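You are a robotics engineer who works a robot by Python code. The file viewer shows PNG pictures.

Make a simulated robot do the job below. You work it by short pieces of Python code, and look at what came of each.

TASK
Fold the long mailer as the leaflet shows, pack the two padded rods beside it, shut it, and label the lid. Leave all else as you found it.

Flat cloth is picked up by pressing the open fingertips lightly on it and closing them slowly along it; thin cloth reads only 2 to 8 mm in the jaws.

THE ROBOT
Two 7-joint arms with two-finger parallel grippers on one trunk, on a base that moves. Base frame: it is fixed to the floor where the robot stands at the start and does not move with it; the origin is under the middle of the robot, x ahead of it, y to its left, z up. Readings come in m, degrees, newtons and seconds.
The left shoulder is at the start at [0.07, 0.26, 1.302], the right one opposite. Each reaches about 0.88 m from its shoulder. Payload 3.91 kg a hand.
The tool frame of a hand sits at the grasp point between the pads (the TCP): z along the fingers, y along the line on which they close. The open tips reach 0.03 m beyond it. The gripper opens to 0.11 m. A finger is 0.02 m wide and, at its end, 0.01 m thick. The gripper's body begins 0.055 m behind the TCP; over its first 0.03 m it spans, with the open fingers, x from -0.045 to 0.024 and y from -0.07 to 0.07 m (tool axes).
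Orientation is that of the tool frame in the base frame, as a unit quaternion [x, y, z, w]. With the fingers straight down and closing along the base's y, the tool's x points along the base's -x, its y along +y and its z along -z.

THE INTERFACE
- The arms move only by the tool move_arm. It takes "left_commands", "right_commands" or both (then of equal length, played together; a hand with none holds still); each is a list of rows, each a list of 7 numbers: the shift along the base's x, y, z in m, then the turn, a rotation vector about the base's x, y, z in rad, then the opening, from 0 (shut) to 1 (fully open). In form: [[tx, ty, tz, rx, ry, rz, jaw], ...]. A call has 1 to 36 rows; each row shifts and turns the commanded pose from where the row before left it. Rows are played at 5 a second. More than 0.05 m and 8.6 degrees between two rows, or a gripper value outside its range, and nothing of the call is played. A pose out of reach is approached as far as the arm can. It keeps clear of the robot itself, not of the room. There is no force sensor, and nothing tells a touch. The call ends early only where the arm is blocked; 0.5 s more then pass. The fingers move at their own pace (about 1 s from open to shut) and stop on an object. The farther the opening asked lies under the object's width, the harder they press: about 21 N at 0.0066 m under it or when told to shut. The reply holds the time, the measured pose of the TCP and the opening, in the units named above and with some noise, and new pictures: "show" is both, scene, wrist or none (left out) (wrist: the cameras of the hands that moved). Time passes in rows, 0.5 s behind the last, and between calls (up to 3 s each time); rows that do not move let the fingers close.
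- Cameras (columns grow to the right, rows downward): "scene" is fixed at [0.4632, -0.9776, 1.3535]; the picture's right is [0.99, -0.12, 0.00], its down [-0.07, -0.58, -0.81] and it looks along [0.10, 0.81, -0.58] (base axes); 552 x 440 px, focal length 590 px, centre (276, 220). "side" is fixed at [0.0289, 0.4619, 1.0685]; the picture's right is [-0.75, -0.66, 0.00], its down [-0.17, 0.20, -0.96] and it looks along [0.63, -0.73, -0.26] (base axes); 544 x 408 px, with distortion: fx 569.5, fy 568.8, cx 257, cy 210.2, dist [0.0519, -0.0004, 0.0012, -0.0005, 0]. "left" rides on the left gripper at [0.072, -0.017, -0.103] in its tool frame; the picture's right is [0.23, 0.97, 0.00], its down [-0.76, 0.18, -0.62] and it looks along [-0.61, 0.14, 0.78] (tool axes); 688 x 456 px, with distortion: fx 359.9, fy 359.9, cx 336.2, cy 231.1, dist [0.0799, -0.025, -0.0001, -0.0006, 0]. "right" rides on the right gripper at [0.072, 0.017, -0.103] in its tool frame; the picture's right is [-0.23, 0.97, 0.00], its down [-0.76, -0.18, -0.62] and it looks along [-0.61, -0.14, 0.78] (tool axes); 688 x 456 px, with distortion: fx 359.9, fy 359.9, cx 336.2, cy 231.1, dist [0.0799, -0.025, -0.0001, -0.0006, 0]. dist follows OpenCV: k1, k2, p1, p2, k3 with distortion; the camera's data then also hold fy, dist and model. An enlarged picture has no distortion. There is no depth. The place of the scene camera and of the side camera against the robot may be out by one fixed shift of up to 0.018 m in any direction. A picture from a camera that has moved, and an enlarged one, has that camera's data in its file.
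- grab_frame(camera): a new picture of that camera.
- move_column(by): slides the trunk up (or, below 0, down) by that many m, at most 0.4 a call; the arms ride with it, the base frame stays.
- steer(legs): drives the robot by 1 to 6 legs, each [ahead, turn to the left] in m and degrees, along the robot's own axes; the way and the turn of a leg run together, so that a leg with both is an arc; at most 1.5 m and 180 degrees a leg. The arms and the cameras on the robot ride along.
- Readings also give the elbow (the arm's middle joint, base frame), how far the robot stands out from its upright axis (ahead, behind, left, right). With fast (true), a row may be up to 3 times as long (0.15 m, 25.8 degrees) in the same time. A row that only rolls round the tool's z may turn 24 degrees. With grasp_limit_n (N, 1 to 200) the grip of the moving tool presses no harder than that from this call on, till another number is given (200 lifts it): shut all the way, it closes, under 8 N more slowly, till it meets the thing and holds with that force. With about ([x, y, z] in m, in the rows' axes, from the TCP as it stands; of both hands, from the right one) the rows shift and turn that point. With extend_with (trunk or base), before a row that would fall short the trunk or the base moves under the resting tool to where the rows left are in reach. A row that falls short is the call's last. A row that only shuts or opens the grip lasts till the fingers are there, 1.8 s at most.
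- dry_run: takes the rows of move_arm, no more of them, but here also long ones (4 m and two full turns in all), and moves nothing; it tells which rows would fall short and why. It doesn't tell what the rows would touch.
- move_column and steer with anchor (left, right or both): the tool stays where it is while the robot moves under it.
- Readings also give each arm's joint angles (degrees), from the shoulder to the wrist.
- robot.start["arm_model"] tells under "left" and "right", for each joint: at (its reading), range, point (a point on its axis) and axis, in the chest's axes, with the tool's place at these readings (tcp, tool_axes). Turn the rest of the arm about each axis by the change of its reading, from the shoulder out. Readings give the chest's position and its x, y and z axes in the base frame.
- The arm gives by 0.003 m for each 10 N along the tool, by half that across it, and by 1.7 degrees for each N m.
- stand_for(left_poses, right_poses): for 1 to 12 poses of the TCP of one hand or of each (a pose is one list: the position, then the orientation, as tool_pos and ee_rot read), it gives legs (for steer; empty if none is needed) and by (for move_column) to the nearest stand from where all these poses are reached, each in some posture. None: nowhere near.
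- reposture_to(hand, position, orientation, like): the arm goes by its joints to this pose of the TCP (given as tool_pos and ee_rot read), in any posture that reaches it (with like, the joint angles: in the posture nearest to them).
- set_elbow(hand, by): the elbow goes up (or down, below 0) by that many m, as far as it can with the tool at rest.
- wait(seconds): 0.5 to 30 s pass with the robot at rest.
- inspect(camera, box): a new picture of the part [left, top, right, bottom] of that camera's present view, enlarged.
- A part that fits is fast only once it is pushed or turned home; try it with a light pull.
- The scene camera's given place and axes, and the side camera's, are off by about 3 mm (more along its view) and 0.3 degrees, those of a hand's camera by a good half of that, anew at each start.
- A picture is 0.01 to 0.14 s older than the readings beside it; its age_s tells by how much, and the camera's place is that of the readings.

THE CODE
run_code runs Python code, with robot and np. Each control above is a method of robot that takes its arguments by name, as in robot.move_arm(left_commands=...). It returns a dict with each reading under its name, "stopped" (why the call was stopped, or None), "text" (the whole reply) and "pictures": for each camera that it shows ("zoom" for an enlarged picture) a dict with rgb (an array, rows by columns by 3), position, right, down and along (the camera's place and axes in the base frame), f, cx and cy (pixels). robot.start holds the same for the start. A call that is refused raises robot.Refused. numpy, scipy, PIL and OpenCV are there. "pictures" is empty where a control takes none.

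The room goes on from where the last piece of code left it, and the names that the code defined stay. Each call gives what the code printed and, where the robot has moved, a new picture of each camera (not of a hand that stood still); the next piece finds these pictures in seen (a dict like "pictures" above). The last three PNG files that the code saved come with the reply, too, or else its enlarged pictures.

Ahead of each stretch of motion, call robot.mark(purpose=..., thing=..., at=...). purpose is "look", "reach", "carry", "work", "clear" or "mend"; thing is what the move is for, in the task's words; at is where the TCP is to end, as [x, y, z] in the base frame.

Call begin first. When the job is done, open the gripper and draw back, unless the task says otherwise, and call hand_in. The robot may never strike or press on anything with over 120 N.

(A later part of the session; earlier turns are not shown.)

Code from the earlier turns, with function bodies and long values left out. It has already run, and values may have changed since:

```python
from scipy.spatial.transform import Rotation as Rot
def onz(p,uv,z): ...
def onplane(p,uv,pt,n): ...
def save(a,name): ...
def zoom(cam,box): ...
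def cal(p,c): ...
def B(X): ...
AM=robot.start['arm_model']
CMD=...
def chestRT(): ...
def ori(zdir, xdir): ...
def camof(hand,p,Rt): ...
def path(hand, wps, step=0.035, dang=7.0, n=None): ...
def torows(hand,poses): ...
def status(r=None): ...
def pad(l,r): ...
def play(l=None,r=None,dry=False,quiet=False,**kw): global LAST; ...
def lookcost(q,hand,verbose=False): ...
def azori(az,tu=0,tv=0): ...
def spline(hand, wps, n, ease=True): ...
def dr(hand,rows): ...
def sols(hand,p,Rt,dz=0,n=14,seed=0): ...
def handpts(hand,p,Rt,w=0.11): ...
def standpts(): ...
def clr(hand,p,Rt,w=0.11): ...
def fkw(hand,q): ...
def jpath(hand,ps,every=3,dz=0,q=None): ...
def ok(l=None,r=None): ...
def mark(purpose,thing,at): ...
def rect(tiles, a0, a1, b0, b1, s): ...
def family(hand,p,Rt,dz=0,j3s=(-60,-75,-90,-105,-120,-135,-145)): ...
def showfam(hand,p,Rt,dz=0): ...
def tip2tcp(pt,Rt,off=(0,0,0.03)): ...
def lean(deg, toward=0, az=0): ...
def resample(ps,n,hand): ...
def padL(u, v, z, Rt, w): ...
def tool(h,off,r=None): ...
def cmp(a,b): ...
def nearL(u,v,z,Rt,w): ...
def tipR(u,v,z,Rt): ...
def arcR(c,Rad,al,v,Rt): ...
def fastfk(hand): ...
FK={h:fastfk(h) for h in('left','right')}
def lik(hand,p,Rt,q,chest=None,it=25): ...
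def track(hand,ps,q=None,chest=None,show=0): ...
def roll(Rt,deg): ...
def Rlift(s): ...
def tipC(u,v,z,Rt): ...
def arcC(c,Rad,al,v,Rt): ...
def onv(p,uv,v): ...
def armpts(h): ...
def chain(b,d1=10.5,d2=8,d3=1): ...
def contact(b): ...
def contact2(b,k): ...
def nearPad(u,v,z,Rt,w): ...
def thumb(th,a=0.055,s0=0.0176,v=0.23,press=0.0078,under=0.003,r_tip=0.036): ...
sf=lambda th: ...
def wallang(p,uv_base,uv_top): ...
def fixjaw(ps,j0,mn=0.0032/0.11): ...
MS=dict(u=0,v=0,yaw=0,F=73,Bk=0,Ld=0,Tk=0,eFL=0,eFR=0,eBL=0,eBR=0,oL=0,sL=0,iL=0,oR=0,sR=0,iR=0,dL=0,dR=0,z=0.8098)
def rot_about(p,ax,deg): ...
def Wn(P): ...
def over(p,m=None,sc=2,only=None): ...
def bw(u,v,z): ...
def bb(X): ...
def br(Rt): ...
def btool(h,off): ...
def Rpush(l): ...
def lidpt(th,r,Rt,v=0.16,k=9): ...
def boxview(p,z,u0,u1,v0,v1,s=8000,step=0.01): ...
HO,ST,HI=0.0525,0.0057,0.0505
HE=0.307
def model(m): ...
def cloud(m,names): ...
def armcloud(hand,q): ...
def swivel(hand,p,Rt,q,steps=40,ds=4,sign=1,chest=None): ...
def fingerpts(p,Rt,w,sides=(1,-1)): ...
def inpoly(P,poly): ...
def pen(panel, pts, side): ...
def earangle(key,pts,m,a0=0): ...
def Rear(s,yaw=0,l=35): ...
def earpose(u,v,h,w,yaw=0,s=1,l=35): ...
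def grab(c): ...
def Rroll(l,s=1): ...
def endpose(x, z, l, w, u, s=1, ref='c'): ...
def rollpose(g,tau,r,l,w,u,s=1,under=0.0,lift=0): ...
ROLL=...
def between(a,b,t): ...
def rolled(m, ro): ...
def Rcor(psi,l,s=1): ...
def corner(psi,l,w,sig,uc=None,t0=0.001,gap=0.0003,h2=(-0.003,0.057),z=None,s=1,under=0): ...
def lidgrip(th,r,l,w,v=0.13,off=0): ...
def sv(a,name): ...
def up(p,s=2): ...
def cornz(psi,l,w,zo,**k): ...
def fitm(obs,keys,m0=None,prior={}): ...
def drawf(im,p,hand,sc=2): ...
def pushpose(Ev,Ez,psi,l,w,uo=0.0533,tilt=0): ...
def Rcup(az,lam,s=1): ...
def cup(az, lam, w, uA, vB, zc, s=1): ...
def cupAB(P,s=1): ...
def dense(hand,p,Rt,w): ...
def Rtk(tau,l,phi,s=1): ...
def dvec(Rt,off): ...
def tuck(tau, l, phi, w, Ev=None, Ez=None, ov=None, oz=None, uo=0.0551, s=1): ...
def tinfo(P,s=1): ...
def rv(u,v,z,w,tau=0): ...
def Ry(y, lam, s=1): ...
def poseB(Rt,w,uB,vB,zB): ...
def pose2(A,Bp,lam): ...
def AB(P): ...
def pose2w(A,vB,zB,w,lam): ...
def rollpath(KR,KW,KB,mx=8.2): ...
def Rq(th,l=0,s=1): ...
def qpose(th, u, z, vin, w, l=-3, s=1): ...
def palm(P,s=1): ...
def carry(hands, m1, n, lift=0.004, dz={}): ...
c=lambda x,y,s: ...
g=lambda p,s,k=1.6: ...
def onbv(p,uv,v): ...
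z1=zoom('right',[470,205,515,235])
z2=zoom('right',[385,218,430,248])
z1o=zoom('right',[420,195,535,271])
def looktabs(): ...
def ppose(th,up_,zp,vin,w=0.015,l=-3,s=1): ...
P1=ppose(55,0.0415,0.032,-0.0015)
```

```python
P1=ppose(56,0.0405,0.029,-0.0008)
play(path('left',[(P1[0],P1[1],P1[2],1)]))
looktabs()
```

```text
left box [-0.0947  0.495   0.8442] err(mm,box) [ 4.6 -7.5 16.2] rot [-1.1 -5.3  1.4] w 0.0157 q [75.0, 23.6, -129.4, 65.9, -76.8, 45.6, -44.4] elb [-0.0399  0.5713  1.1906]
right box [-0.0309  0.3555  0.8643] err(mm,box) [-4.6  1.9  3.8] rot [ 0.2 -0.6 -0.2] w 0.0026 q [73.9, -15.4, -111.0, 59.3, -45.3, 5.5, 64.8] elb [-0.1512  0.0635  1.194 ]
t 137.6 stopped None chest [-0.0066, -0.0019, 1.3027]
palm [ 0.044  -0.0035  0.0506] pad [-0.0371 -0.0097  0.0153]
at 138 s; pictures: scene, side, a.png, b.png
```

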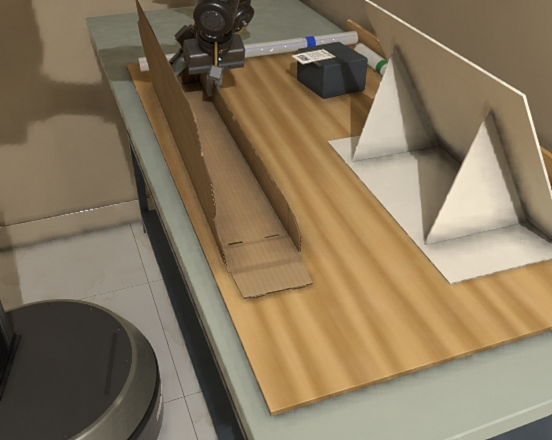

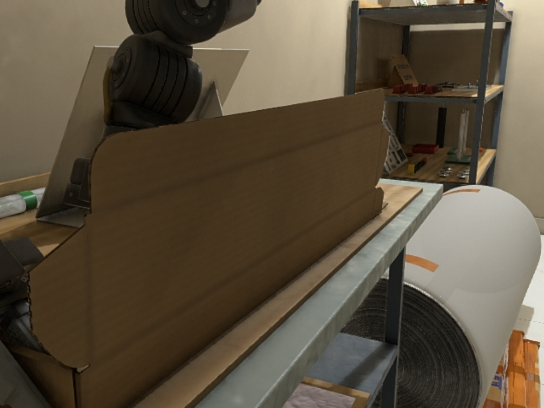

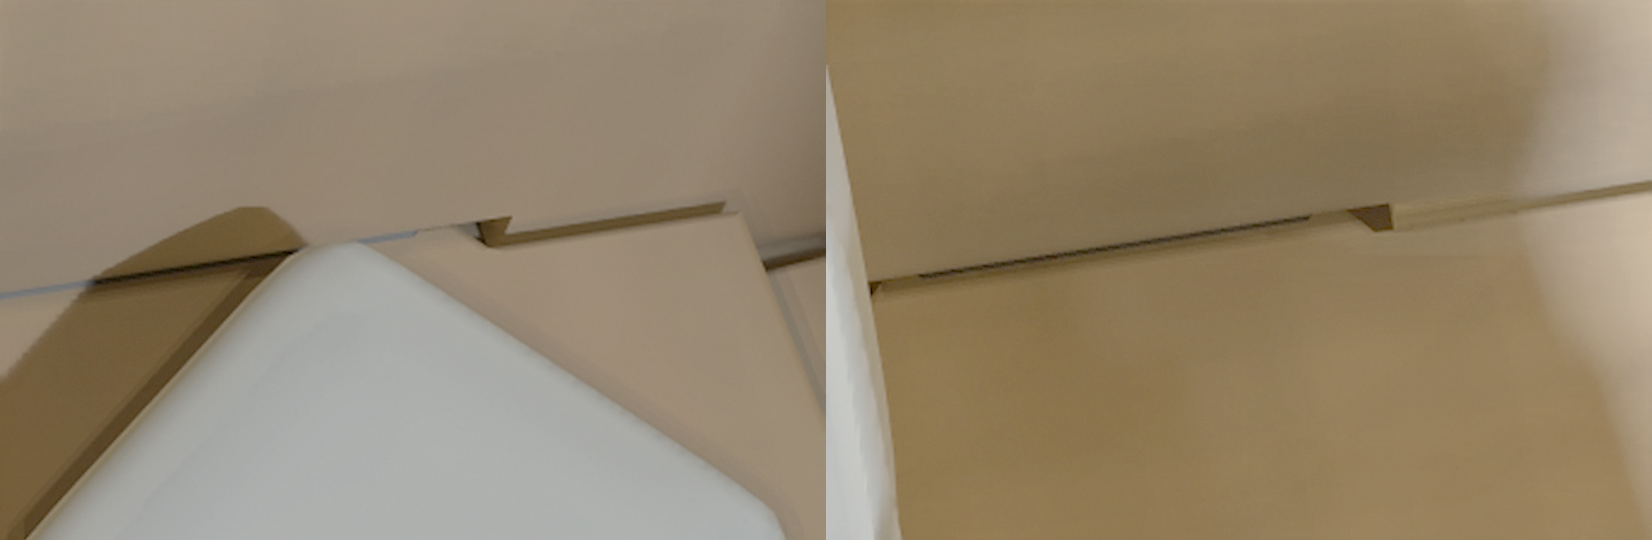

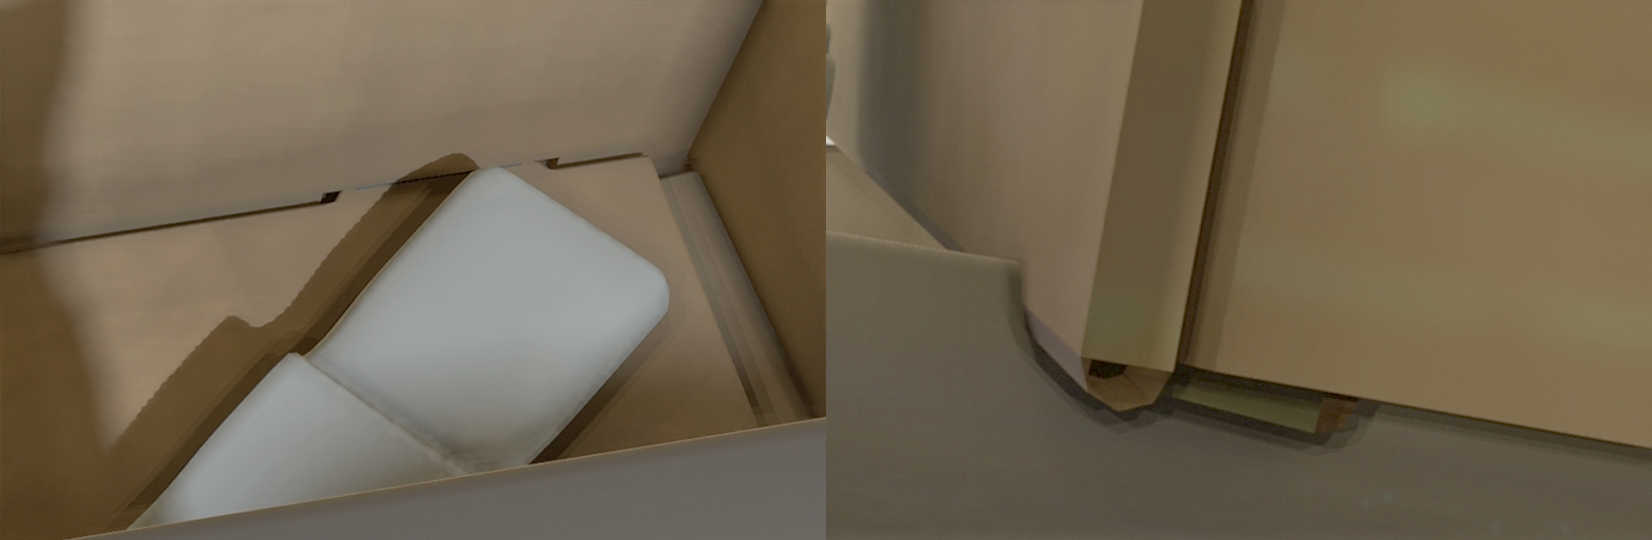

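```python
P0=ppose(53,0.043,0.046,-0.0065);P1=ppose(52,0.044,0.061,-0.0085)
mark('clear','left end wall: lift the palm off',P1[0])
play(path('left',[(*P0,1),(*P1,1)]))
looktabs()
```

```text
left box [-0.0971  0.4952  0.857 ] err(mm,box) [-2.1  0.5  1.1] rot [-0.2 -0.  -0.2] w 0.0157 q [78.8, 23.7, -132.4, 72.1, -74.4, 47.0, -40.3] elb [-0.0312  0.5733  1.2087]
right box [-0.03    0.3537  0.864 ] err(mm,box) [-3.7  0.1  3.5] rot [ 0.1  0.4 -0.1] w 0.0026 q [74.7, -15.0, -110.3, 60.6, -46.1, 5.8, 65.5] elb [-0.1531  0.0571  1.1929]
t 138.5 stopped None chest [-0.0009, -0.0008, 1.2982]
palm [ 0.0418 -0.0052  0.0621] pad [-0.0402 -0.0085  0.0285]
at 139 s; pictures: scene, left, side, a.png, b.png
```

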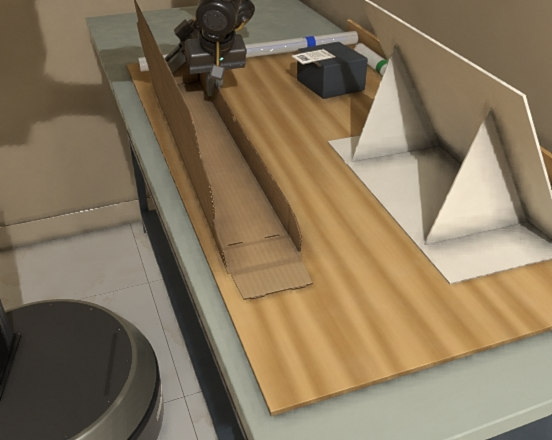

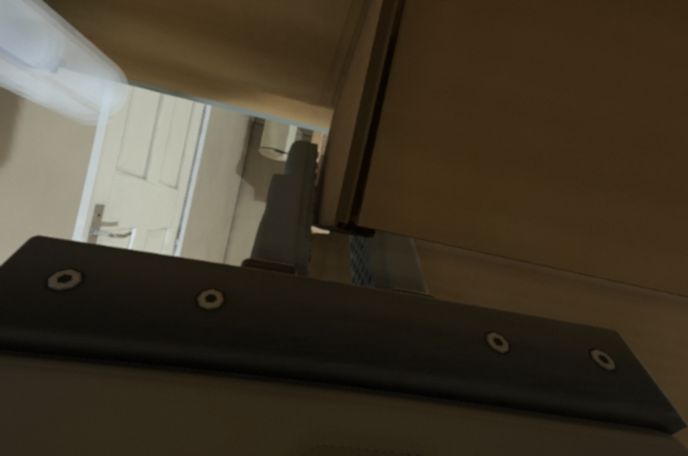

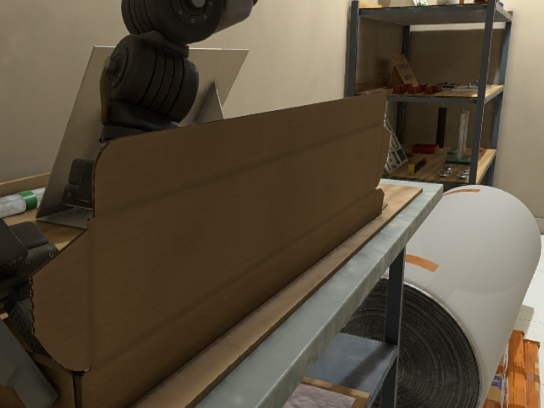

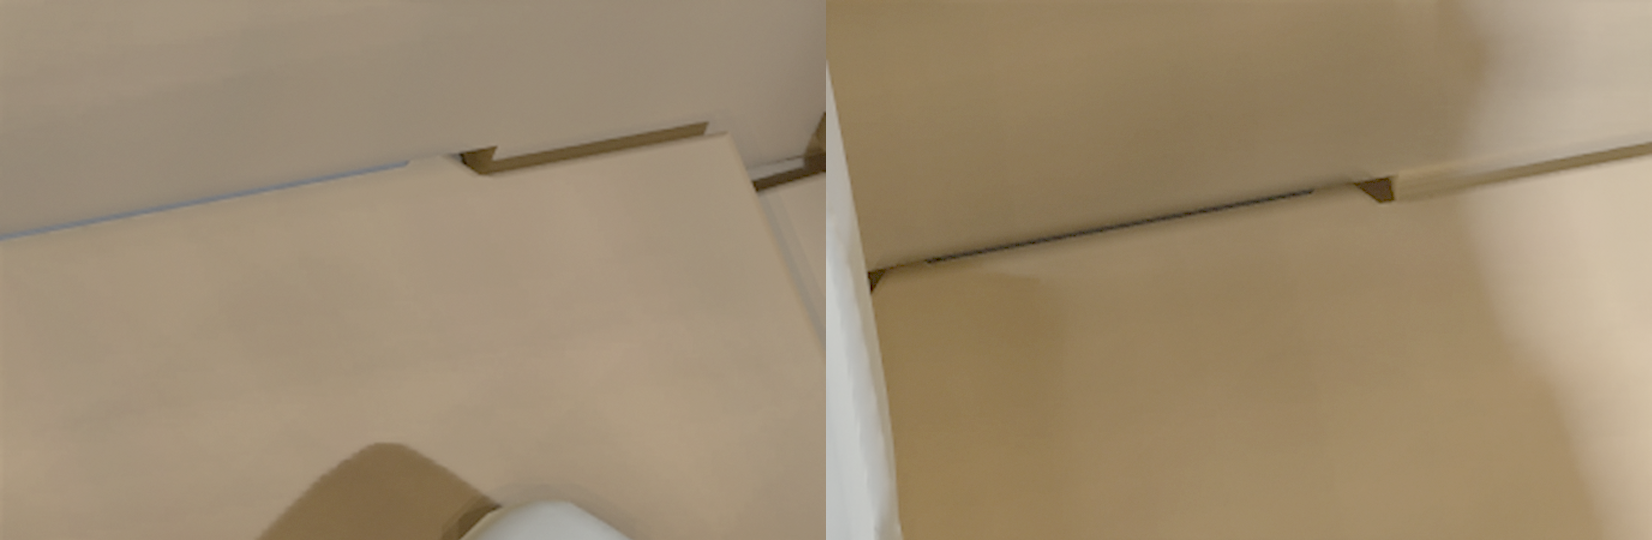

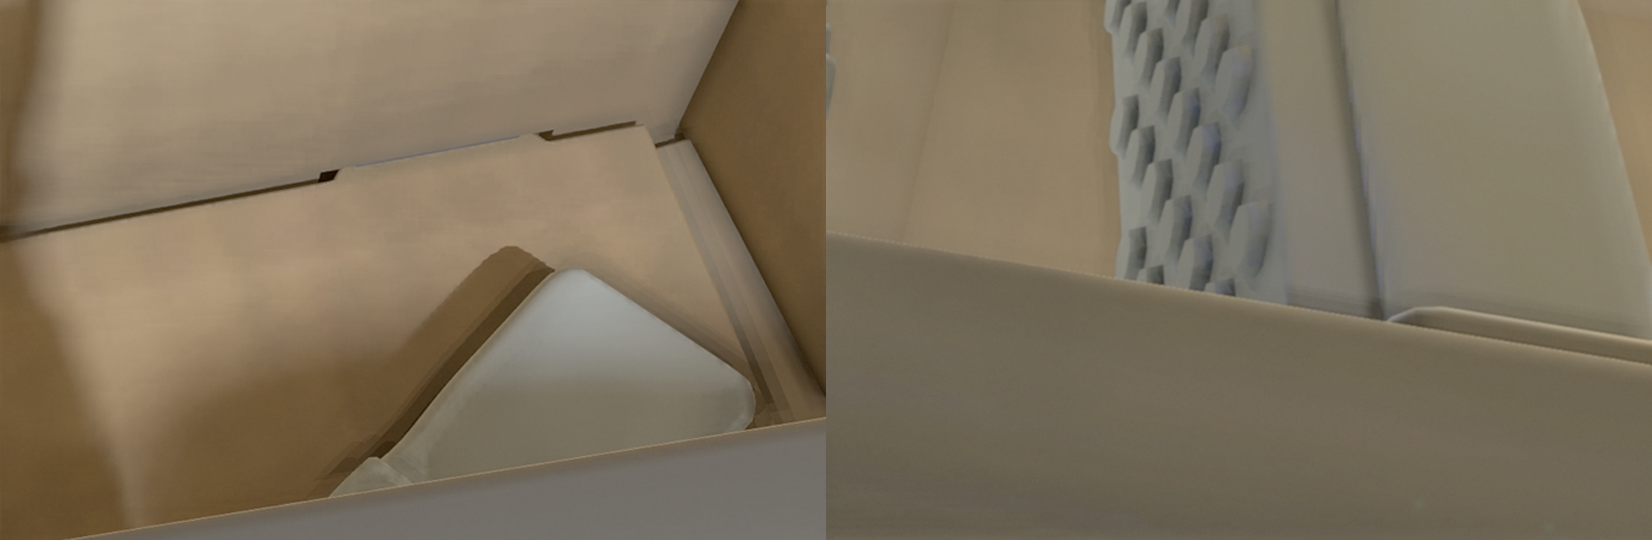

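```python
from scipy.optimize import minimize
def sim2d(seq,k=0.006,st=None,verbose=True):
    # seq: (xo,zo,l,w) = outer pad tip, lean, opening ; chain outer wall/strip/inner wall
    st=st or dict(x=np.array([10.,1,1,0]),mx=np.zeros(3));d=lambda a:np.array([np.cos(np.radians(a)),np.sin(np.radians(a))]);out=[]
    def segd(P,a,b):
        t=np.clip((P-a)@(b-a)/((b-a)@(b-a)),0,1);return P-a-t[:,None]*(b-a),t
    def geo(x):
        h1=HO*d(x[0]);h2=h1+ST*d(x[0]+x[1]);h3=h2+0.0529*d(x[0]+x[1]+x[2]);return np.zeros(2),h1,h2,h3
    def pens(x,ps):
        xo,zo,l,w=ps;a=np.radians(l);e=np.array([np.cos(a),-np.sin(a)]);up_=np.array([np.sin(a),np.cos(a)]);Bo=np.array([xo+x[3]*0.001,zo]);Ai=Bo-w*e
        H=geo(x);res={}
        for nm,o,sg in(('A',Ai,-1),('B',Bo,1)):
            P=np.array([o+sg*e*y+up_*z for y,z in((0,0),(0.006,0),(0.0098,0.004),(0.0098,0.024),(0.016,0.0245),(0.016,0.085),(0,0.085))]);best=(-1,None)
            for j in range(3):
                t=(H[j+1]-H[j]);L=np.linalg.norm(t);t=t/L;n=np.array([t[1],-t[0]]);r=(P-H[j])@t;dn=(P-H[j])@n
                m=(r>-0.0005)&(r<L+0.0005)&(dn>-0.006)
                if m.any():
                    i=np.argmin(np.where(m,dn,9));p=0.0013-dn[i]
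                    if p>best[0]: best=(p,'%s%.0f'%('osi'[j],r[i]*1000))
            for j in(1,2,3):
                q=H[j]-o;y=sg*(q@e);z=q@up_
                if 0<z<0.085:
                    th=0.0098 if z<0.024 else 0.016;p=min(y+0.0013,th+0.0013-y,z+0.0013)
                    if p>best[0]: best=(p,'h%d'%j)
            res[nm]=best
        t=d(x[0]+x[1]+x[2]);n=np.array([t[1],-t[0]]);E=np.array([[-0.004,0.050],[-0.004,0.004]]);r=(E-H[2])@t;dn=(E-H[2])@n
        res['E']=(max([0.0013+dn[i] for i in range(2) if 0<r[i]<0.053 and dn[i]<0.004 and x[0]+x[1]+x[2]>200]+[-1]),'')
        res['S']=(np.radians(x[0]-90.3)*0.05,'')
        return res
    K=2e5
    for i_,ps1 in enumerate(seq):
        ps0=np.array(seq[i_-1] if i_ else ps1,float)
        for f in np.linspace(0,1,9)[1:]:
            ps=ps0+(np.array(ps1)-ps0)*f;mx=st['mx']
            def E(x):
                a=x[:3];m0=np.maximum(mx,12);rest=0.55*(m0-12);el=np.minimum(a,m0)-rest;ex=np.maximum(a-m0,0)
                U_=k*np.radians(1)*(0.5*el**2+(m0-rest)*ex+0.225*ex**2).sum()+0.5*3300*(x[3]*0.001)**2
                return 1000*(U_+sum(0.5*K*max(0,p[0])**2 for p in pens(x,ps).values()))
            st['x']=minimize(E,st['x'],method='BFGS',options=dict(eps=1e-5,maxiter=80)).x;st['mx']=np.maximum(mx,st['x'][:3])
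        x=st['x'];r=pens(x,ps);out.append(x.copy())
        if verbose: print(np.round(np.array(ps1)*[1000,1000,1,1000]).astype(int),'g,s,i',np.round(x[:3]).astype(int),'tau',round(x[1]+x[2]),'dx',round(x[3],1),{n:(round(K*v[0]),v[1]) for n,v in r.items() if v[0]>2e-6})
    return out,st
def to2d(P,s=1):
    p,Rt,j=P;w=j*0.11;k=1 if dvec(Rt,[0,1,0])[1]*s>0 else -1;o=bb(p+Rt.apply([0,k*w/2,0.03]));z=dvec(Rt,[0,0,1])
    return (s*o[1]-HE,o[2]-0.8098,np.degrees(np.arctan2(-s*z[1],-z[2])),w)
seq=[to2d(endpose(0.09,0.019,47,0,0.03))]+[to2d(rollpose(*a)[0]) for a in ROLL]
import time;t0=time.time();o_=sim2d(seq);print(time.time()-t0)
```

```text
[90 19 47  0] g,s,i [10  1  1] tau 2 dx 0.1 {'A': (435, 'i34'), 'B': (435, 'i34')}
[83 23 47  0] g,s,i [12  0  8] tau 8 dx 1.7 {'A': (354, 'i30'), 'B': (393, 'h3')}
[71 47 46  0] g,s,i [2 0 0] tau 0 dx -0.0 {}
[53 66 44  0] g,s,i [2 0 0] tau 0 dx -0.0 {}
[40 71 42 12] g,s,i [2 0 0] tau 0 dx -0.0 {}
[31 72 40 28] g,s,i [2 0 0] tau 0 dx -0.0 {}
[23 64 37 42] g,s,i [2 0 0] tau 0 dx -0.0 {}
[15 54 34 48] g,s,i [2 0 0] tau 0 dx -0.0 {}
[ 2 48 30 48] g,s,i [2 0 0] tau 0 dx -0.0 {}
[ 3 35 26 52] g,s,i [2 0 0] tau 0 dx -0.0 {}
[ 2 29 20 45] g,s,i [2 0 0] tau 0 dx -0.0 {}
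[ 2 23 14 39] g,s,i [2 0 0] tau 0 dx -0.0 {}
[ 2 20  8 30] g,s,i [2 0 0] tau 0 dx -0.0 {}
[ 2 17  3 21] g,s,i [2 0 0] tau 0 dx -0.0 {}
[ 2 15  0 14] g,s,i [2 0 0] tau 0 dx -0.0 {}
[ 2 14  0  9] g,s,i [2 0 0] tau 0 dx -0.0 {}
3.9036073684692383
at 139 s; pictures: none, as the robot has not moved
```

```python
S0=lambda:dict(x=np.array([20.,1,1,0]),mx=np.zeros(3))
o_=sim2d(seq,st=S0())
```

```text
[90 19 47  0] g,s,i [31 -1 -9] tau -10 dx -21.7 {'A': (467, 'i32'), 'B': (53, 'h3')}
[83 23 47  0] g,s,i [ 43 -10 -22] tau -32 dx -15.1 {'A': (409, 'h3'), 'B': (111, 'h3')}
[71 47 46  0] g,s,i [ 62  -6 -30] tau -37 dx -18.5 {'A': (847, 'i40')}
[53 66 44  0] g,s,i [ 77  -6 -44] tau -50 dx -5.1 {'A': (727, 'i36')}
[40 71 42 12] g,s,i [63 14 11] tau 25 dx 0.6 {'A': (2, 'i36')}
[31 72 40 28] g,s,i [67 24 20] tau 45 dx 0.6 {'A': (2, 'i42')}
[23 64 37 42] g,s,i [67 35 31] tau 66 dx 0.5 {'A': (2, 'i52')}
[15 54 34 48] g,s,i [73 40 35] tau 75 dx 0.7 {'A': (3, 'i46'), 'B': (1, 's4')}
[ 2 48 30 48] g,s,i [88 39 34] tau 72 dx 0.9 {'A': (3, 'i40'), 'B': (2, 'o48')}
[ 3 35 26 52] g,s,i [85 51 45] tau 95 dx 0.9 {'A': (4, 'i42'), 'B': (3, 'o35')}
[ 2 29 20 45] g,s,i [87 59 53] tau 112 dx 1.3 {'A': (5, 'i40'), 'B': (6, 'o29')}
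[ 2 23 14 39] g,s,i [85 68 63] tau 130 dx 1.8 {'A': (5, 'i41'), 'B': (9, 'o24')}
[ 2 20  8 30] g,s,i [87 74 72] tau 146 dx 0.8 {'A': (6, 'i40'), 'B': (8, 'o20'), 'E': (4, '')}
[ 2 17  3 21] g,s,i [88 80 79] tau 160 dx 0.2 {'A': (7, 'i39'), 'B': (7, 'o17'), 'E': (5, '')}
[ 2 15  0 14] g,s,i [90 87 85] tau 172 dx 0.0 {'A': (7, 'i38'), 'B': (7, 'h1')}
[ 2 14  0  9] g,s,i [90 90 90] tau 180 dx -0.0 {'A': (7, 'i38'), 'B': (7, 'h1')}
at 139 s; pictures: none, as the robot has not moved
```

```python
def rp2(g_,tau,r,l,w,od=0.0):
    P,I,Bo,w=rollpose(g_,tau,r,l,w,0.03);x=to2d(P);return (x[0]-od,x[1],x[2],x[3])
pre_=[(0.118,-0.015,47,0),(0.107,-0.012,47,0),(0.105,0.0,47,0),(0.104,0.012,47,0),(0.096,0.029,47,0),(0.081,0.052,47,0)]
T2=[(48,14,0.036,47,0),(58,22,0.035,47,0.012),(65,38,0.035,46,0.028),(69,56,0.035,45,0.040),(74,72,0.035,44,0.046),(83,74,0.036,37,0.046),(90,78,0.036,29,0.046,0.001),(90,90,.036,21,0.042,0.001),(90,100,.036,13,0.042,0.001),(90,110,.036,5,0.038,0.001)]
seq=pre_+[rp2(*a) for a in T2]+[(0.0005,0.036,-2,0.034),(0.0008,0.030,-3,0.030),(0.0012,0.025,-3,0.025),(0.002,0.021,-3,0.019),(0.0045,0.019,-3,0.015),(0.0085,0.019,-3,0.015),(0.0095,0.019,-3,0.015)]
o_=sim2d(seq,st=dict(x=np.array([0.,0,0,0]),mx=np.zeros(3)))
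```

```text
[118 -15  47   0] g,s,i [0 0 0] tau 0 dx 0.0 {}
[107 -12  47   0] g,s,i [2 1 1] tau 2 dx 0.0 {}
[105   0  47   0] g,s,i [6 4 3] tau 7 dx 0.1 {'A': (0, 'h3')}
[104  12  47   0] g,s,i [10  6  5] tau 11 dx 0.1 {'A': (1, 'h3')}
[96 29 47  0] g,s,i [18  8  7] tau 15 dx 0.2 {'A': (1, 'h3')}
[81 52 47  0] g,s,i [31 10  9] tau 19 dx 0.3 {'A': (1, 'i42')}
[60 65 47  0] g,s,i [44 13 11] tau 24 dx 0.5 {'A': (2, 'i37')}
[49 65 47 12] g,s,i [53 18 14] tau 33 dx 0.6 {'A': (2, 'i37')}
[40 63 46 28] g,s,i [60 26 21] tau 47 dx 0.7 {'A': (3, 'i38')}
[32 52 45 40] g,s,i [60 37 32] tau 69 dx 0.7 {'A': (3, 'i42')}
[17 45 44 46] g,s,i [69 42 36] tau 77 dx 0.8 {'A': (4, 'i38'), 'B': (1, 'o48')}
[ 8 45 37 46] g,s,i [81 41 35] tau 76 dx 0.8 {'A': (4, 'i37'), 'B': (1, 'o45')}
[ 1 43 29 46] g,s,i [90 42 36] tau 78 dx 0.9 {'A': (4, 'i36'), 'B': (2, 'o43')}
[-2 43 21 42] g,s,i [90 48 41] tau 89 dx 2.8 {'A': (4, 'i34'), 'B': (9, 'o43'), 'S': (6, '')}
[ 0 42 13 42] g,s,i [90 53 46] tau 99 dx 1.2 {'A': (5, 'i35'), 'B': (5, 'o42'), 'S': (1, '')}
[-2 41  5 38] g,s,i [90 59 52] tau 111 dx 3.1 {'A': (5, 'i33'), 'B': (12, 'o41'), 'S': (6, '')}
[ 0 36 -2 34] g,s,i [90 67 61] tau 128 dx 1.1 {'A': (6, 'i33'), 'B': (7, 'h1'), 'S': (2, '')}
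[ 1 30 -3 30] g,s,i [90 73 68] tau 141 dx 1.3 {'A': (7, 'i34'), 'B': (10, 'h1'), 'S': (4, '')}
[ 1 25 -3 25] g,s,i [90 78 74] tau 153 dx 1.2 {'A': (7, 'i34'), 'B': (10, 'h1'), 'S': (4, '')}
[ 2 21 -3 19] g,s,i [90 83 81] tau 164 dx 0.6 {'A': (7, 'i35'), 'B': (9, 'h1'), 'S': (2, '')}
[ 4 19 -3 15] g,s,i [89 87 86] tau 173 dx -0.7 {'A': (8, 'i35'), 'B': (6, 'h1'), 'E': (2, '')}
[ 8 19 -3 15] g,s,i [89 88 88] tau 176 dx -2.6 {'A': (9, 'i35'), 'E': (9, '')}
[10 19 -3 15] g,s,i [89 89 89] tau 178 dx -2.6 {'A': (9, 'i35'), 'E': (9, '')}
at 139 s; pictures: none, as the robot has not moved
```

```python
zs=cal(zoom('scene',[205,195,345,307]),'scene');zt=cal(zoom('scene',[120,0,290,136]),'scene');zr=zoom('right',[370,180,560,306])
m=dict(MS,u=-0.0855,v=0.189,yaw=-1.2,Bk=84,sL=90,iL=90)
save(np.hstack([up(zs,1.5),over(zs,m,1.5)]),'a.png');save(np.hstack([up(zt,1.5),over(zt,m,1.5)]),'b.png');save(np.hstack([up(zr,1.2),over(zr,m,1.2,['slot','iL','bot'])]),'c.png')
```

```text
at 139 s; pictures: a.png, b.png, c.png
```

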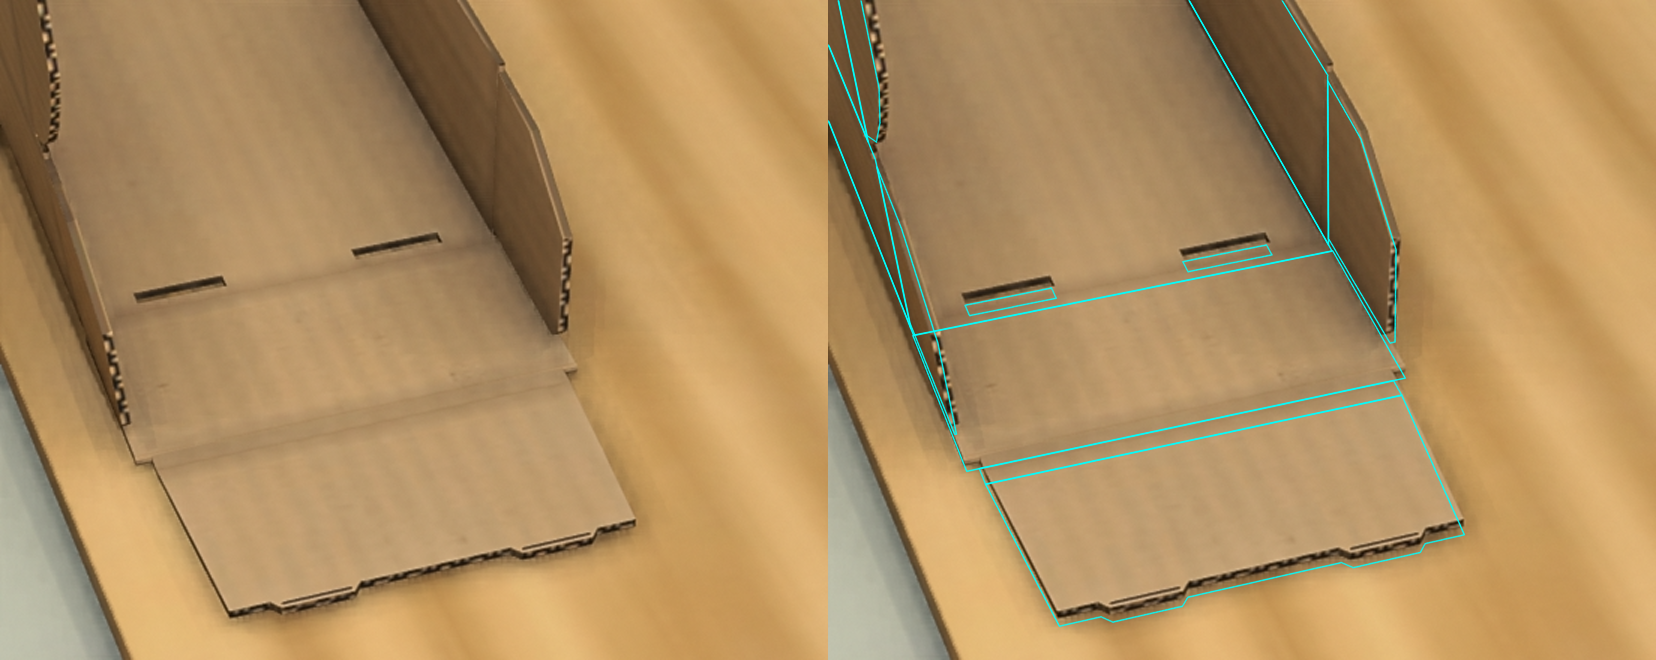

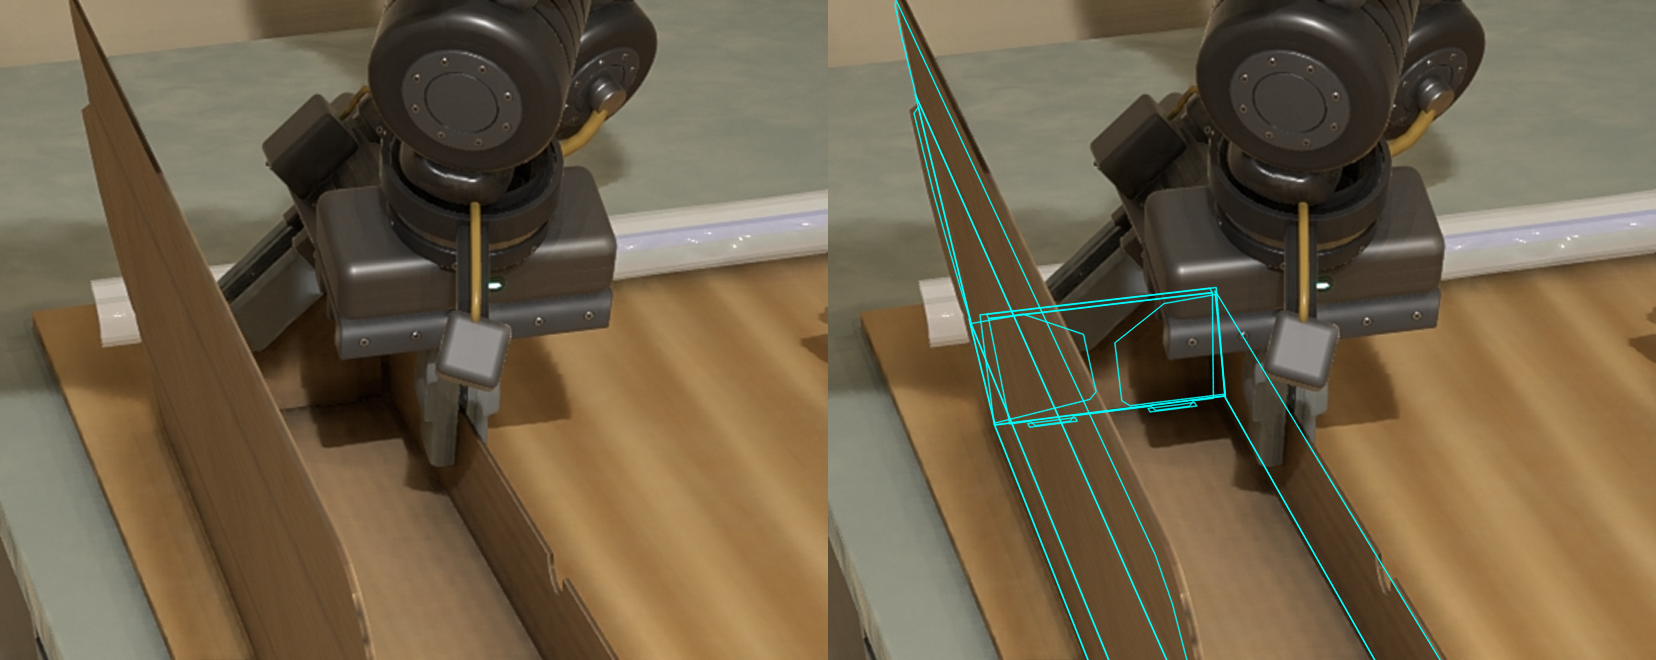

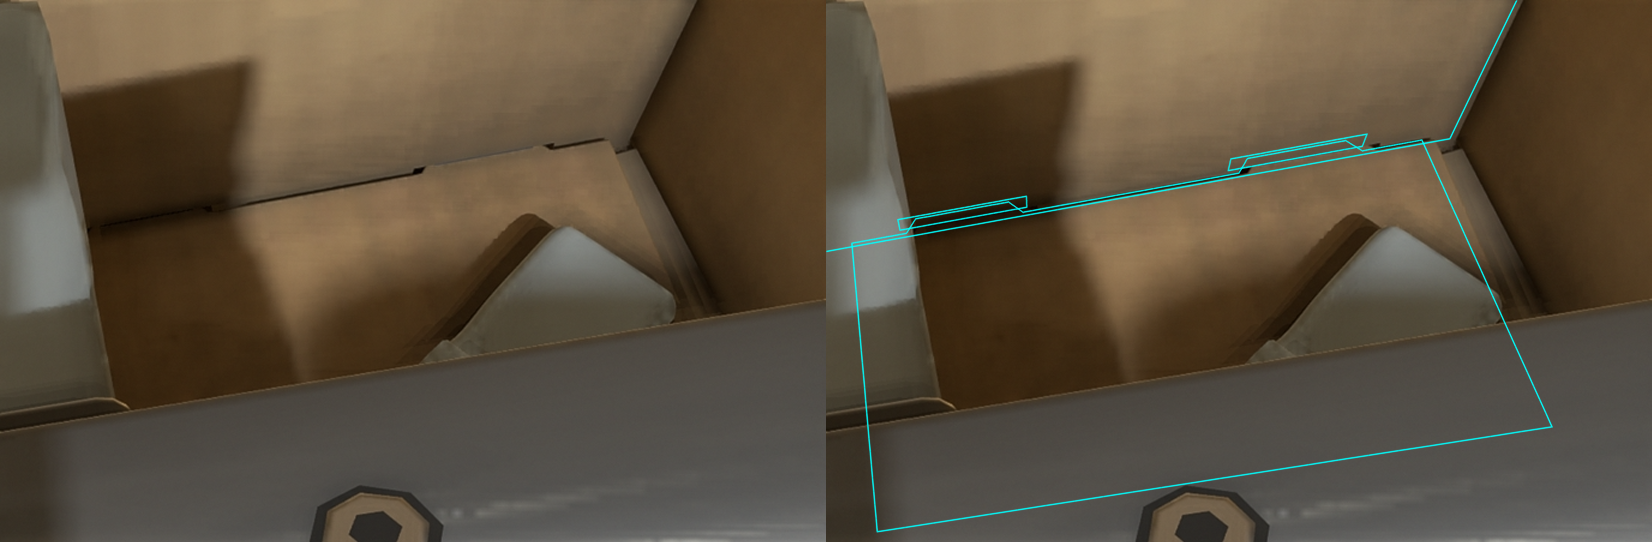

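```python
obs=[(zs,c(351,250,1.5),'slotR1',0,0.0013),(zs,c(438,233,1.5),'slotR1',1,0.0013),(zs,c(222,276,1.5),'slotR-1',0,0.0013),(zs,c(133,294,1.5),'slotR-1',1,0.0013),
(zs,c(635,519,1.5),'iR',2,0.0013),(zs,c(229,610,1.5),'iR',11,0.0013),
(zr,c(212,206,1.2),'slotL1',0,0.0013),(zr,c(414,169,1.2),'slotL-1',0,0.0013),(zr,c(554,144,1.2),'slotL-1',1,0.0013),(zs,c(108,333,1.5),'eBR',3),(zs,c(567,239,1.5),'eFR',3)]
f_=fitm(obs,['u','v','yaw','Bk','F'],m);MS.update(f_);MS.update(sL=90,iL=90)
def Pl(u,v,z,w,tau=25): 
    Rt=Rtk(tau,0,0,-1);return (tip2tcp(bw(u,v,0.8098+z),Rt),Rt,w/0.11)
def Pr(u,v,z,w,tau=25): 
    Rt=Rtk(tau,0,0,1);return (tip2tcp(bw(u,v,0.8098+z),Rt),Rt,w/0.11)
def planR():
    s=-1
    EP=[earpose(0.008,0.385,0.03,0.11,18,s,32),earpose(0.011,0.358,0.016,0.11,18,s,38),earpose(-0.003,0.358,0.016,0.11,17,s,38),earpose(-0.016,0.356,0.016,0.11,13,s,40),earpose(-0.016,0.346,0.016,0.11,6,s,42),
        earpose(-0.011,0.338,0.016,0.098,3,s,44),earpose(-0.003,0.334,0.016,0.076,4,s,46),earpose(0,0.326,0.016,0.056,5,s,48),earpose(0,0.310,0.016,0.056,6,s,50),earpose(0,0.297,0.016,0.056,6,s,50),earpose(0,0.288,0.016,0.056,6,s,50)]
    return EP
LID=cloud(MS,['Ld','Tk','d']);EP=planR();aF=aB=0
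def dense2(hand,p,Rt,w): return np.r_[dense(hand,p,Rt,w),fingerpts(p,Rt,w)]
for p,Rt,j in EP:
    w=j*0.11;kF=1 if dvec(Rt,[0,1,0])[0]>0 else -1
    aF=earangle('eFR',fingerpts(p,Rt,w,(kF,)),MS,aF);aB=earangle('eBR',fingerpts(p,Rt,w,(-kF,)),MS,aB);D=dense2('right',p,Rt,w)
    print(np.round(bb(p+Rt.apply([0,kF*w/2,0.03])),3),np.round(bb(p+Rt.apply([0,-kF*w/2,0.03])),3),aF,aB,'lid',round(LID.query(D)[0].min(),3),'zmin',round(D[:,2].min()-0.8085,3))
```

```text
{'u': -0.0862, 'v': 0.192, 'yaw': -0.9835, 'Bk': 83.9173, 'F': 90.0409} res [0.3 0.7 0.3 0.5 0.3 0.5 0.4 0.5 0.5 0.4 0.3]
[ 0.06  -0.368  0.84 ] [-0.044 -0.402  0.84 ] 0.0 0.0 lid 0.079 zmin 0.026
[ 0.063 -0.341  0.826] [-0.041 -0.375  0.826] 0.0 0.0 lid 0.069 zmin 0.011
[ 0.05  -0.342  0.826] [-0.056 -0.374  0.826] 16.0 0.0 lid 0.059 zmin 0.011
[ 0.038 -0.344  0.826] [-0.07  -0.368  0.826] 32.0 0.0 lid 0.05 zmin 0.011
[ 0.039 -0.34   0.826] [-0.071 -0.352  0.826] 32.0 0.0 lid 0.041 zmin 0.011
[ 0.038 -0.335  0.826] [-0.06  -0.341  0.826] 38.0 0.0 lid 0.039 zmin 0.01
[ 0.035 -0.331  0.826] [-0.041 -0.337  0.826] 48.0 34.0 lid 0.041 zmin 0.01
[ 0.028 -0.324  0.826] [-0.028 -0.328  0.826] 68.0 60.0 lid 0.037 zmin 0.01
[ 0.028 -0.307  0.826] [-0.028 -0.313  0.826] 106.0 90.0 lid 0.026 zmin 0.01
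[ 0.028 -0.294  0.826] [-0.028 -0.3    0.826] 134.0 120.0 lid 0.014 zmin 0.01
[ 0.028 -0.285  0.826] [-0.028 -0.291  0.826] 148.0 134.0 lid 0.006 zmin 0.01
at 139 s; pictures: none, as the robot has not moved
```

```python
def planR():
    s=-1
    return [earpose(0.008,0.385,0.03,0.11,18,s,32),earpose(0.011,0.358,0.016,0.11,18,s,38),earpose(-0.003,0.358,0.016,0.11,17,s,38),earpose(-0.016,0.356,0.016,0.11,13,s,40),earpose(-0.016,0.346,0.016,0.11,6,s,42),
        earpose(-0.011,0.338,0.016,0.098,3,s,44),earpose(-0.003,0.334,0.016,0.076,3,s,47),earpose(0,0.326,0.016,0.056,3,s,50),earpose(0,0.310,0.016,0.056,3,s,52),earpose(0,0.297,0.017,0.056,3,s,53),earpose(0,0.288,0.017,0.056,3,s,53)]
def withcmd(hand,P,f):
    sv=CMD[hand];CMD[hand]=list(P)
    try: return f()
    finally: CMD[hand]=sv
def ep(x,z,l,w,u,th=0,s=-1):
    # outer pad tip at (x,z), lean l, tilt th about the box's long axis
    Rt=Rot.from_rotvec((bw(0,1,0)-bw(0,0,0))*np.radians(th))*Rroll(l,s);k=1 if dvec(Rt,[0,1,0])[1]*s>0 else -1
    return (tip2tcp(bw(u,s*(HE+x),0.8098+z),Rt,(0,k*w/2,0.03)),Rt,w/0.11)
print(dvec(ep(0,0,0,0,0,30)[1],[0,0,1]),dvec(Rq(30,0,-1),[0,0,1]))
def planAll():
    EP=planR();e0=ep(0.135,0.0105,47,0,0.02)
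    mid=between(EP[-1][1],e0[1],0.45)
    back=withcmd('right',EP[-1],lambda:spline('right',[earpose(0,0.338,0.02,0.056,3,-1,50),(tip2tcp(bw(0.006,-0.41,0.8098+0.03),mid),mid,0.2),e0],12))
    sc=[ep(x,z,l,w,0.02) for x,z,l,w in[(0.118,0.0105,47,0),(0.107,0.0105,47,0),(0.104,0.013,47,0),(0.096,0.029,47,0),(0.081,0.052,47,0)]]
    ro=[ep(*rp2(*a),u) for a,u in zip(T2,np.linspace(0.02,0.028,len(T2)))]
    sw=[ep(*a) for a in[(0.0005,0.036,-2,0.034,0.027,2),(0.0008,0.030,-3,0.030,0.026,5),(0.0012,0.025,-3,0.025,0.024,8),(0.002,0.021,-3,0.019,0.022,11),(0.0065,0.019,-3,0.015,0.019,14),(0.0095,0.019,-3,0.015,0.015,17)]]
    tl=[qpose(th,u,z,-0.005,0.015,s=-1) for th,u,z in[(24,0.004,0.02),(31,-0.007,0.021),(38,-0.018,0.022),(45,-0.029,0.024),(52,-0.038,0.026)]]+[ppose(55,0.0415,0.034,-0.0025,s=-1)]
    return EP,back,sc,ro,sw,tl
EP,back,sc,ro,sw,tl=planAll()
pR=CMD['right'];r0=[(pR[0]+[0,0,0.0035],pR[1],0.03/0.11)]*2
rA=r0+withcmd('right',r0[-1],lambda:spline('right',[Pr(0.056,0.15,0.08,0.04),Pr(0.05,0.0,0.095,0.08),earpose(0.025,0.30,0.085,0.11,10,-1,28),EP[0]],14))
lA=spline('left',[qpose(46,-0.012,0.075,-0.0075,0.015),(tip2tcp(bw(0.035,0.2,0.8098+0.10),between(Rq(52),Pl(0,0,0,0)[1],0.4)),between(Rq(52),Pl(0,0,0,0)[1],0.4),0.2),Pl(0.056,-0.06,0.095,0.03),Pl(0.056,-0.158,0.068,0.03)],len(rA))
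print(len(rA),len(lA))
c0,Rc0=chestRT()
EA,MA,DA,QR=track('right',rA);EL,ML,DL,QL=track('left',lA);print('travel',EA,MA,np.round(QR[-1]),EL,ML,np.round(QL[-1]))
for dz in(-0.1,-0.15,-0.2):
    qr=QR[-1];ql=QL[-1]
    for d_ in np.linspace(0,dz,8):
        ch=(c0+[0,0,d_],Rc0);qr=lik('right',*rA[-1][:2],qr,ch)[0];ql=lik('left',*lA[-1][:2],ql,ch)[0]
    print('dz',dz)
    E,M_,D,Q=track('left',[Pl(0.055,-0.177,0.027,0)]*3+[Pl(0.055,-0.177,0.06,0)],ql,ch);print(' left',round(E,4),round(M_),np.round(Q[0]),'elb',np.round(B(ch[0]+Rc0.apply(FK['left'](Q[0])[2][3])),2))
    for nm,ps in(('ears',EP),('back',back),('scoop',sc),('roll',ro),('sand',sw),('tilt',tl)):
        E,M_,D,Q=track('right',ps,qr,ch);qr=Q[-1];print(' ',nm,len(ps),round(E,4),round(M_),round(D),np.round(qr),'elb',np.round(B(ch[0]+Rc0.apply(FK['right'](qr)[2][3])),2))
```

```text
[-0.5   -0.    -0.866] [-0.5   -0.    -0.866]
18 18
travel 8.951266048194859e-05 11.83242604546349 [  83.   34. -132.   54.  -48.   52.   -1.] 4.7378776087630467e-05 8.019768311611571 [ 73.  -4. -94.  69. -56. -11.  78.]
dz -0.1
 left 0.0 17 [ 78.  -6. -90.  70. -61.  -9.  83.] elb [-0.06  0.37  1.12]
  ears 11 0.0 19 8 [  80.   49. -109.   76.  -45.   51.   22.] elb [-0.31 -0.3   1.14]
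  back 13 0.0 3 8 [  88.   43. -144.   50.  -11.   76.  -54.] elb [-0.29 -0.29  1.16]
  scoop 5 0.0 2 6 [  99.   46. -145.   69.  -16.   65.  -52.] elb [-0.3  -0.3   1.21]
  roll 10 0.0 2 8 [ 112.   26. -145.  100.  -38.   15.  -31.] elb [-0.22 -0.21  1.31]
  sand 6 0.0 1 5 [ 105.   16. -146.   83.  -53.   32.  -39.] elb [-0.18 -0.15  1.27]
  tilt 6 0.048 1 12 [  91.    8. -146.   63.  -80.   51.  -64.] elb [-0.15 -0.1   1.18]
dz -0.15
 left 0.0 15 [ 83.  -5. -87.  73. -66.  -7.  87.] elb [-0.05  0.37  1.11]
  ears 11 0.0 19 9 [  86.   52. -109.   82.  -48.   51.   26.] elb [-0.32 -0.32  1.12]
  back 13 0.0 1 9 [  96.   45. -146.   56.  -19.   75.  -58.] elb [-0.3  -0.3   1.15]
  scoop 5 0.0 3 5 [ 106.   48. -144.   72.  -24.   65.  -54.] elb [-0.31 -0.31  1.2 ]
  roll 10 0.0 5 8 [ 118.   27. -142.  103.  -43.   19.  -31.] elb [-0.24 -0.21  1.29]
  sand 6 0.0 1 5 [ 111.   16. -146.   87.  -55.   35.  -39.] elb [-0.19 -0.15  1.26]
  tilt 6 0.0461 1 11 [  97.    9. -146.   69.  -82.   54.  -64.] elb [-0.15 -0.11  1.17]
dz -0.2
 left 0.0 11 [ 88.  -5. -84.  74. -70.  -4.  90.] elb [-0.05  0.37  1.09]
  ears 11 0.0 19 10 [  92.   54. -108.   86.  -50.   52.   29.] elb [-0.33 -0.32  1.1 ]
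  back 13 0.0 1 10 [ 104.   46. -146.   59.  -31.   76.  -64.] elb [-0.3  -0.3   1.14]
  scoop 5 0.0 5 4 [ 111.   49. -140.   74.  -36.   67.  -58.] elb [-0.33 -0.31  1.17]
  roll 10 0.0 12 7 [ 121.   30. -135.  103.  -52.   22.  -32.] elb [-0.26 -0.22  1.25]
  sand 6 0.0 4 5 [ 116.   18. -143.   88.  -61.   38.  -41.] elb [-0.2  -0.16  1.24]
  tilt 6 0.0592 1 10 [ 106.   12. -146.   80.  -75.   55.  -54.] elb [-0.17 -0.13  1.18]
at 139 s; pictures: none, as the robot has not moved
```

```python
print(np.array(AM['right']['range']).T);print(np.array(AM['left']['range']).T)
for dz in(-0.1,-0.15,-0.2):
    ch=(c0+[0,0,dz],Rc0);print('dz',dz)
    E,M_,D,Q=track('right',sw+tl,[111,16,-140,87,-55,35,-39],ch,show=2)
    for q0 in([90,20,-120,60,-80,50,-60],[80,40,-100,60,-90,40,-80],[100,30,-130,65,-80,50,-60]):
        q,e=lik('right',*tl[-1][:2],q0,ch,60);print('   ik',np.round(q),round(e,4))
```

```text
[[ -66.  -23. -147.    2.  -84. -115. -172.]
 [ 170.  147.  147.  144.   84.  115.  172.]]
[[ -66.  -23. -147.    2.  -84. -115. -172.]
 [ 170.  147.  147.  144.   84.  115.  172.]]
dz -0.1
1 [ 109.   24. -139.   99.  -50.   12.  -31.] 0.0 elb [-0.21 -0.19  1.29] stand 0.146
3 [ 107.   20. -141.   92.  -52.   19.  -34.] 0.0 elb [-0.19 -0.18  1.28] stand 0.146
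5 [ 105.   18. -143.   86.  -54.   27.  -38.] 0.0 elb [-0.18 -0.16  1.27] stand 0.131
7 [ 102.   13. -145.   77.  -61.   39.  -46.] 0.0 elb [-0.17 -0.14  1.25] stand 0.109
9 [  94.    7. -146.   59.  -80.   51.  -65.] 0.0038 elb [-0.15 -0.1   1.2 ] stand 0.103
11 [  94.    8. -146.   65.  -80.   52.  -63.] 0.0398 elb [-0.15 -0.11  1.2 ] stand 0.107
12 [  91.    8. -146.   63.  -80.   51.  -64.] 0.048 elb [-0.15 -0.1   1.18] stand 0.095
   ik [  91.    9. -144.   63.  -82.   50.  -65.] 0.0488
   ik [  90.   13. -136.   66.  -84.   43.  -62.] 0.058
   ik [  91.   10. -142.   66.  -80.   48.  -62.] 0.0539
dz -0.15
1 [ 115.   24. -138.  101.  -52.   16.  -30.] 0.0 elb [-0.22 -0.19  1.28] stand 0.146
3 [ 113.   21. -140.   95.  -55.   23.  -33.] 0.0 elb [-0.21 -0.18  1.27] stand 0.146
5 [ 111.   19. -142.   89.  -57.   30.  -38.] 0.0 elb [-0.2  -0.17  1.26] stand 0.131
7 [ 108.   14. -146.   81.  -62.   42.  -45.] 0.0 elb [-0.18 -0.14  1.24] stand 0.109
9 [ 100.    8. -146.   65.  -82.   53.  -65.] 0.0034 elb [-0.15 -0.1   1.19] stand 0.103
11 [ 100.    9. -146.   71.  -82.   54.  -63.] 0.0391 elb [-0.16 -0.11  1.19] stand 0.107
12 [  97.    9. -146.   69.  -82.   54.  -64.] 0.0461 elb [-0.15 -0.11  1.17] stand 0.095
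   ik [  97.   10. -144.   69.  -83.   52.  -63.] 0.0485
   ik [  97.   15. -136.   73.  -84.   45.  -59.] 0.0601
   ik [  98.   12. -142.   73.  -80.   50.  -59.] 0.0553
dz -0.2
1 [ 121.   25. -137.  102.  -55.   21.  -30.] 0.0 elb [-0.24 -0.19  1.26] stand 0.146
3 [ 118.   22. -139.   97.  -57.   27.  -34.] 0.0 elb [-0.22 -0.18  1.25] stand 0.146
5 [ 117.   19. -142.   91.  -59.   34.  -39.] 0.0 elb [-0.21 -0.16  1.24] stand 0.131
7 [ 114.   14. -146.   83.  -65.   46.  -46.] 0.0 elb [-0.19 -0.14  1.23] stand 0.109
9 [ 110.   11. -146.   78.  -75.   53.  -56.] 0.0178 elb [-0.17 -0.12  1.2 ] stand 0.103
11 [ 110.   12. -146.   82.  -75.   56.  -54.] 0.0533 elb [-0.18 -0.13  1.2 ] stand 0.107
12 [ 106.   12. -146.   80.  -75.   55.  -54.] 0.0593 elb [-0.17 -0.13  1.18] stand 0.095
   ik [ 105.   12. -144.   78.  -80.   54.  -58.] 0.0553
   ik [ 103.   16. -136.   80.  -84.   48.  -57.] 0.0643
   ik [ 105.   13. -142.   79.  -80.   52.  -57.] 0.059
at 139 s; pictures: none, as the robot has not moved
```

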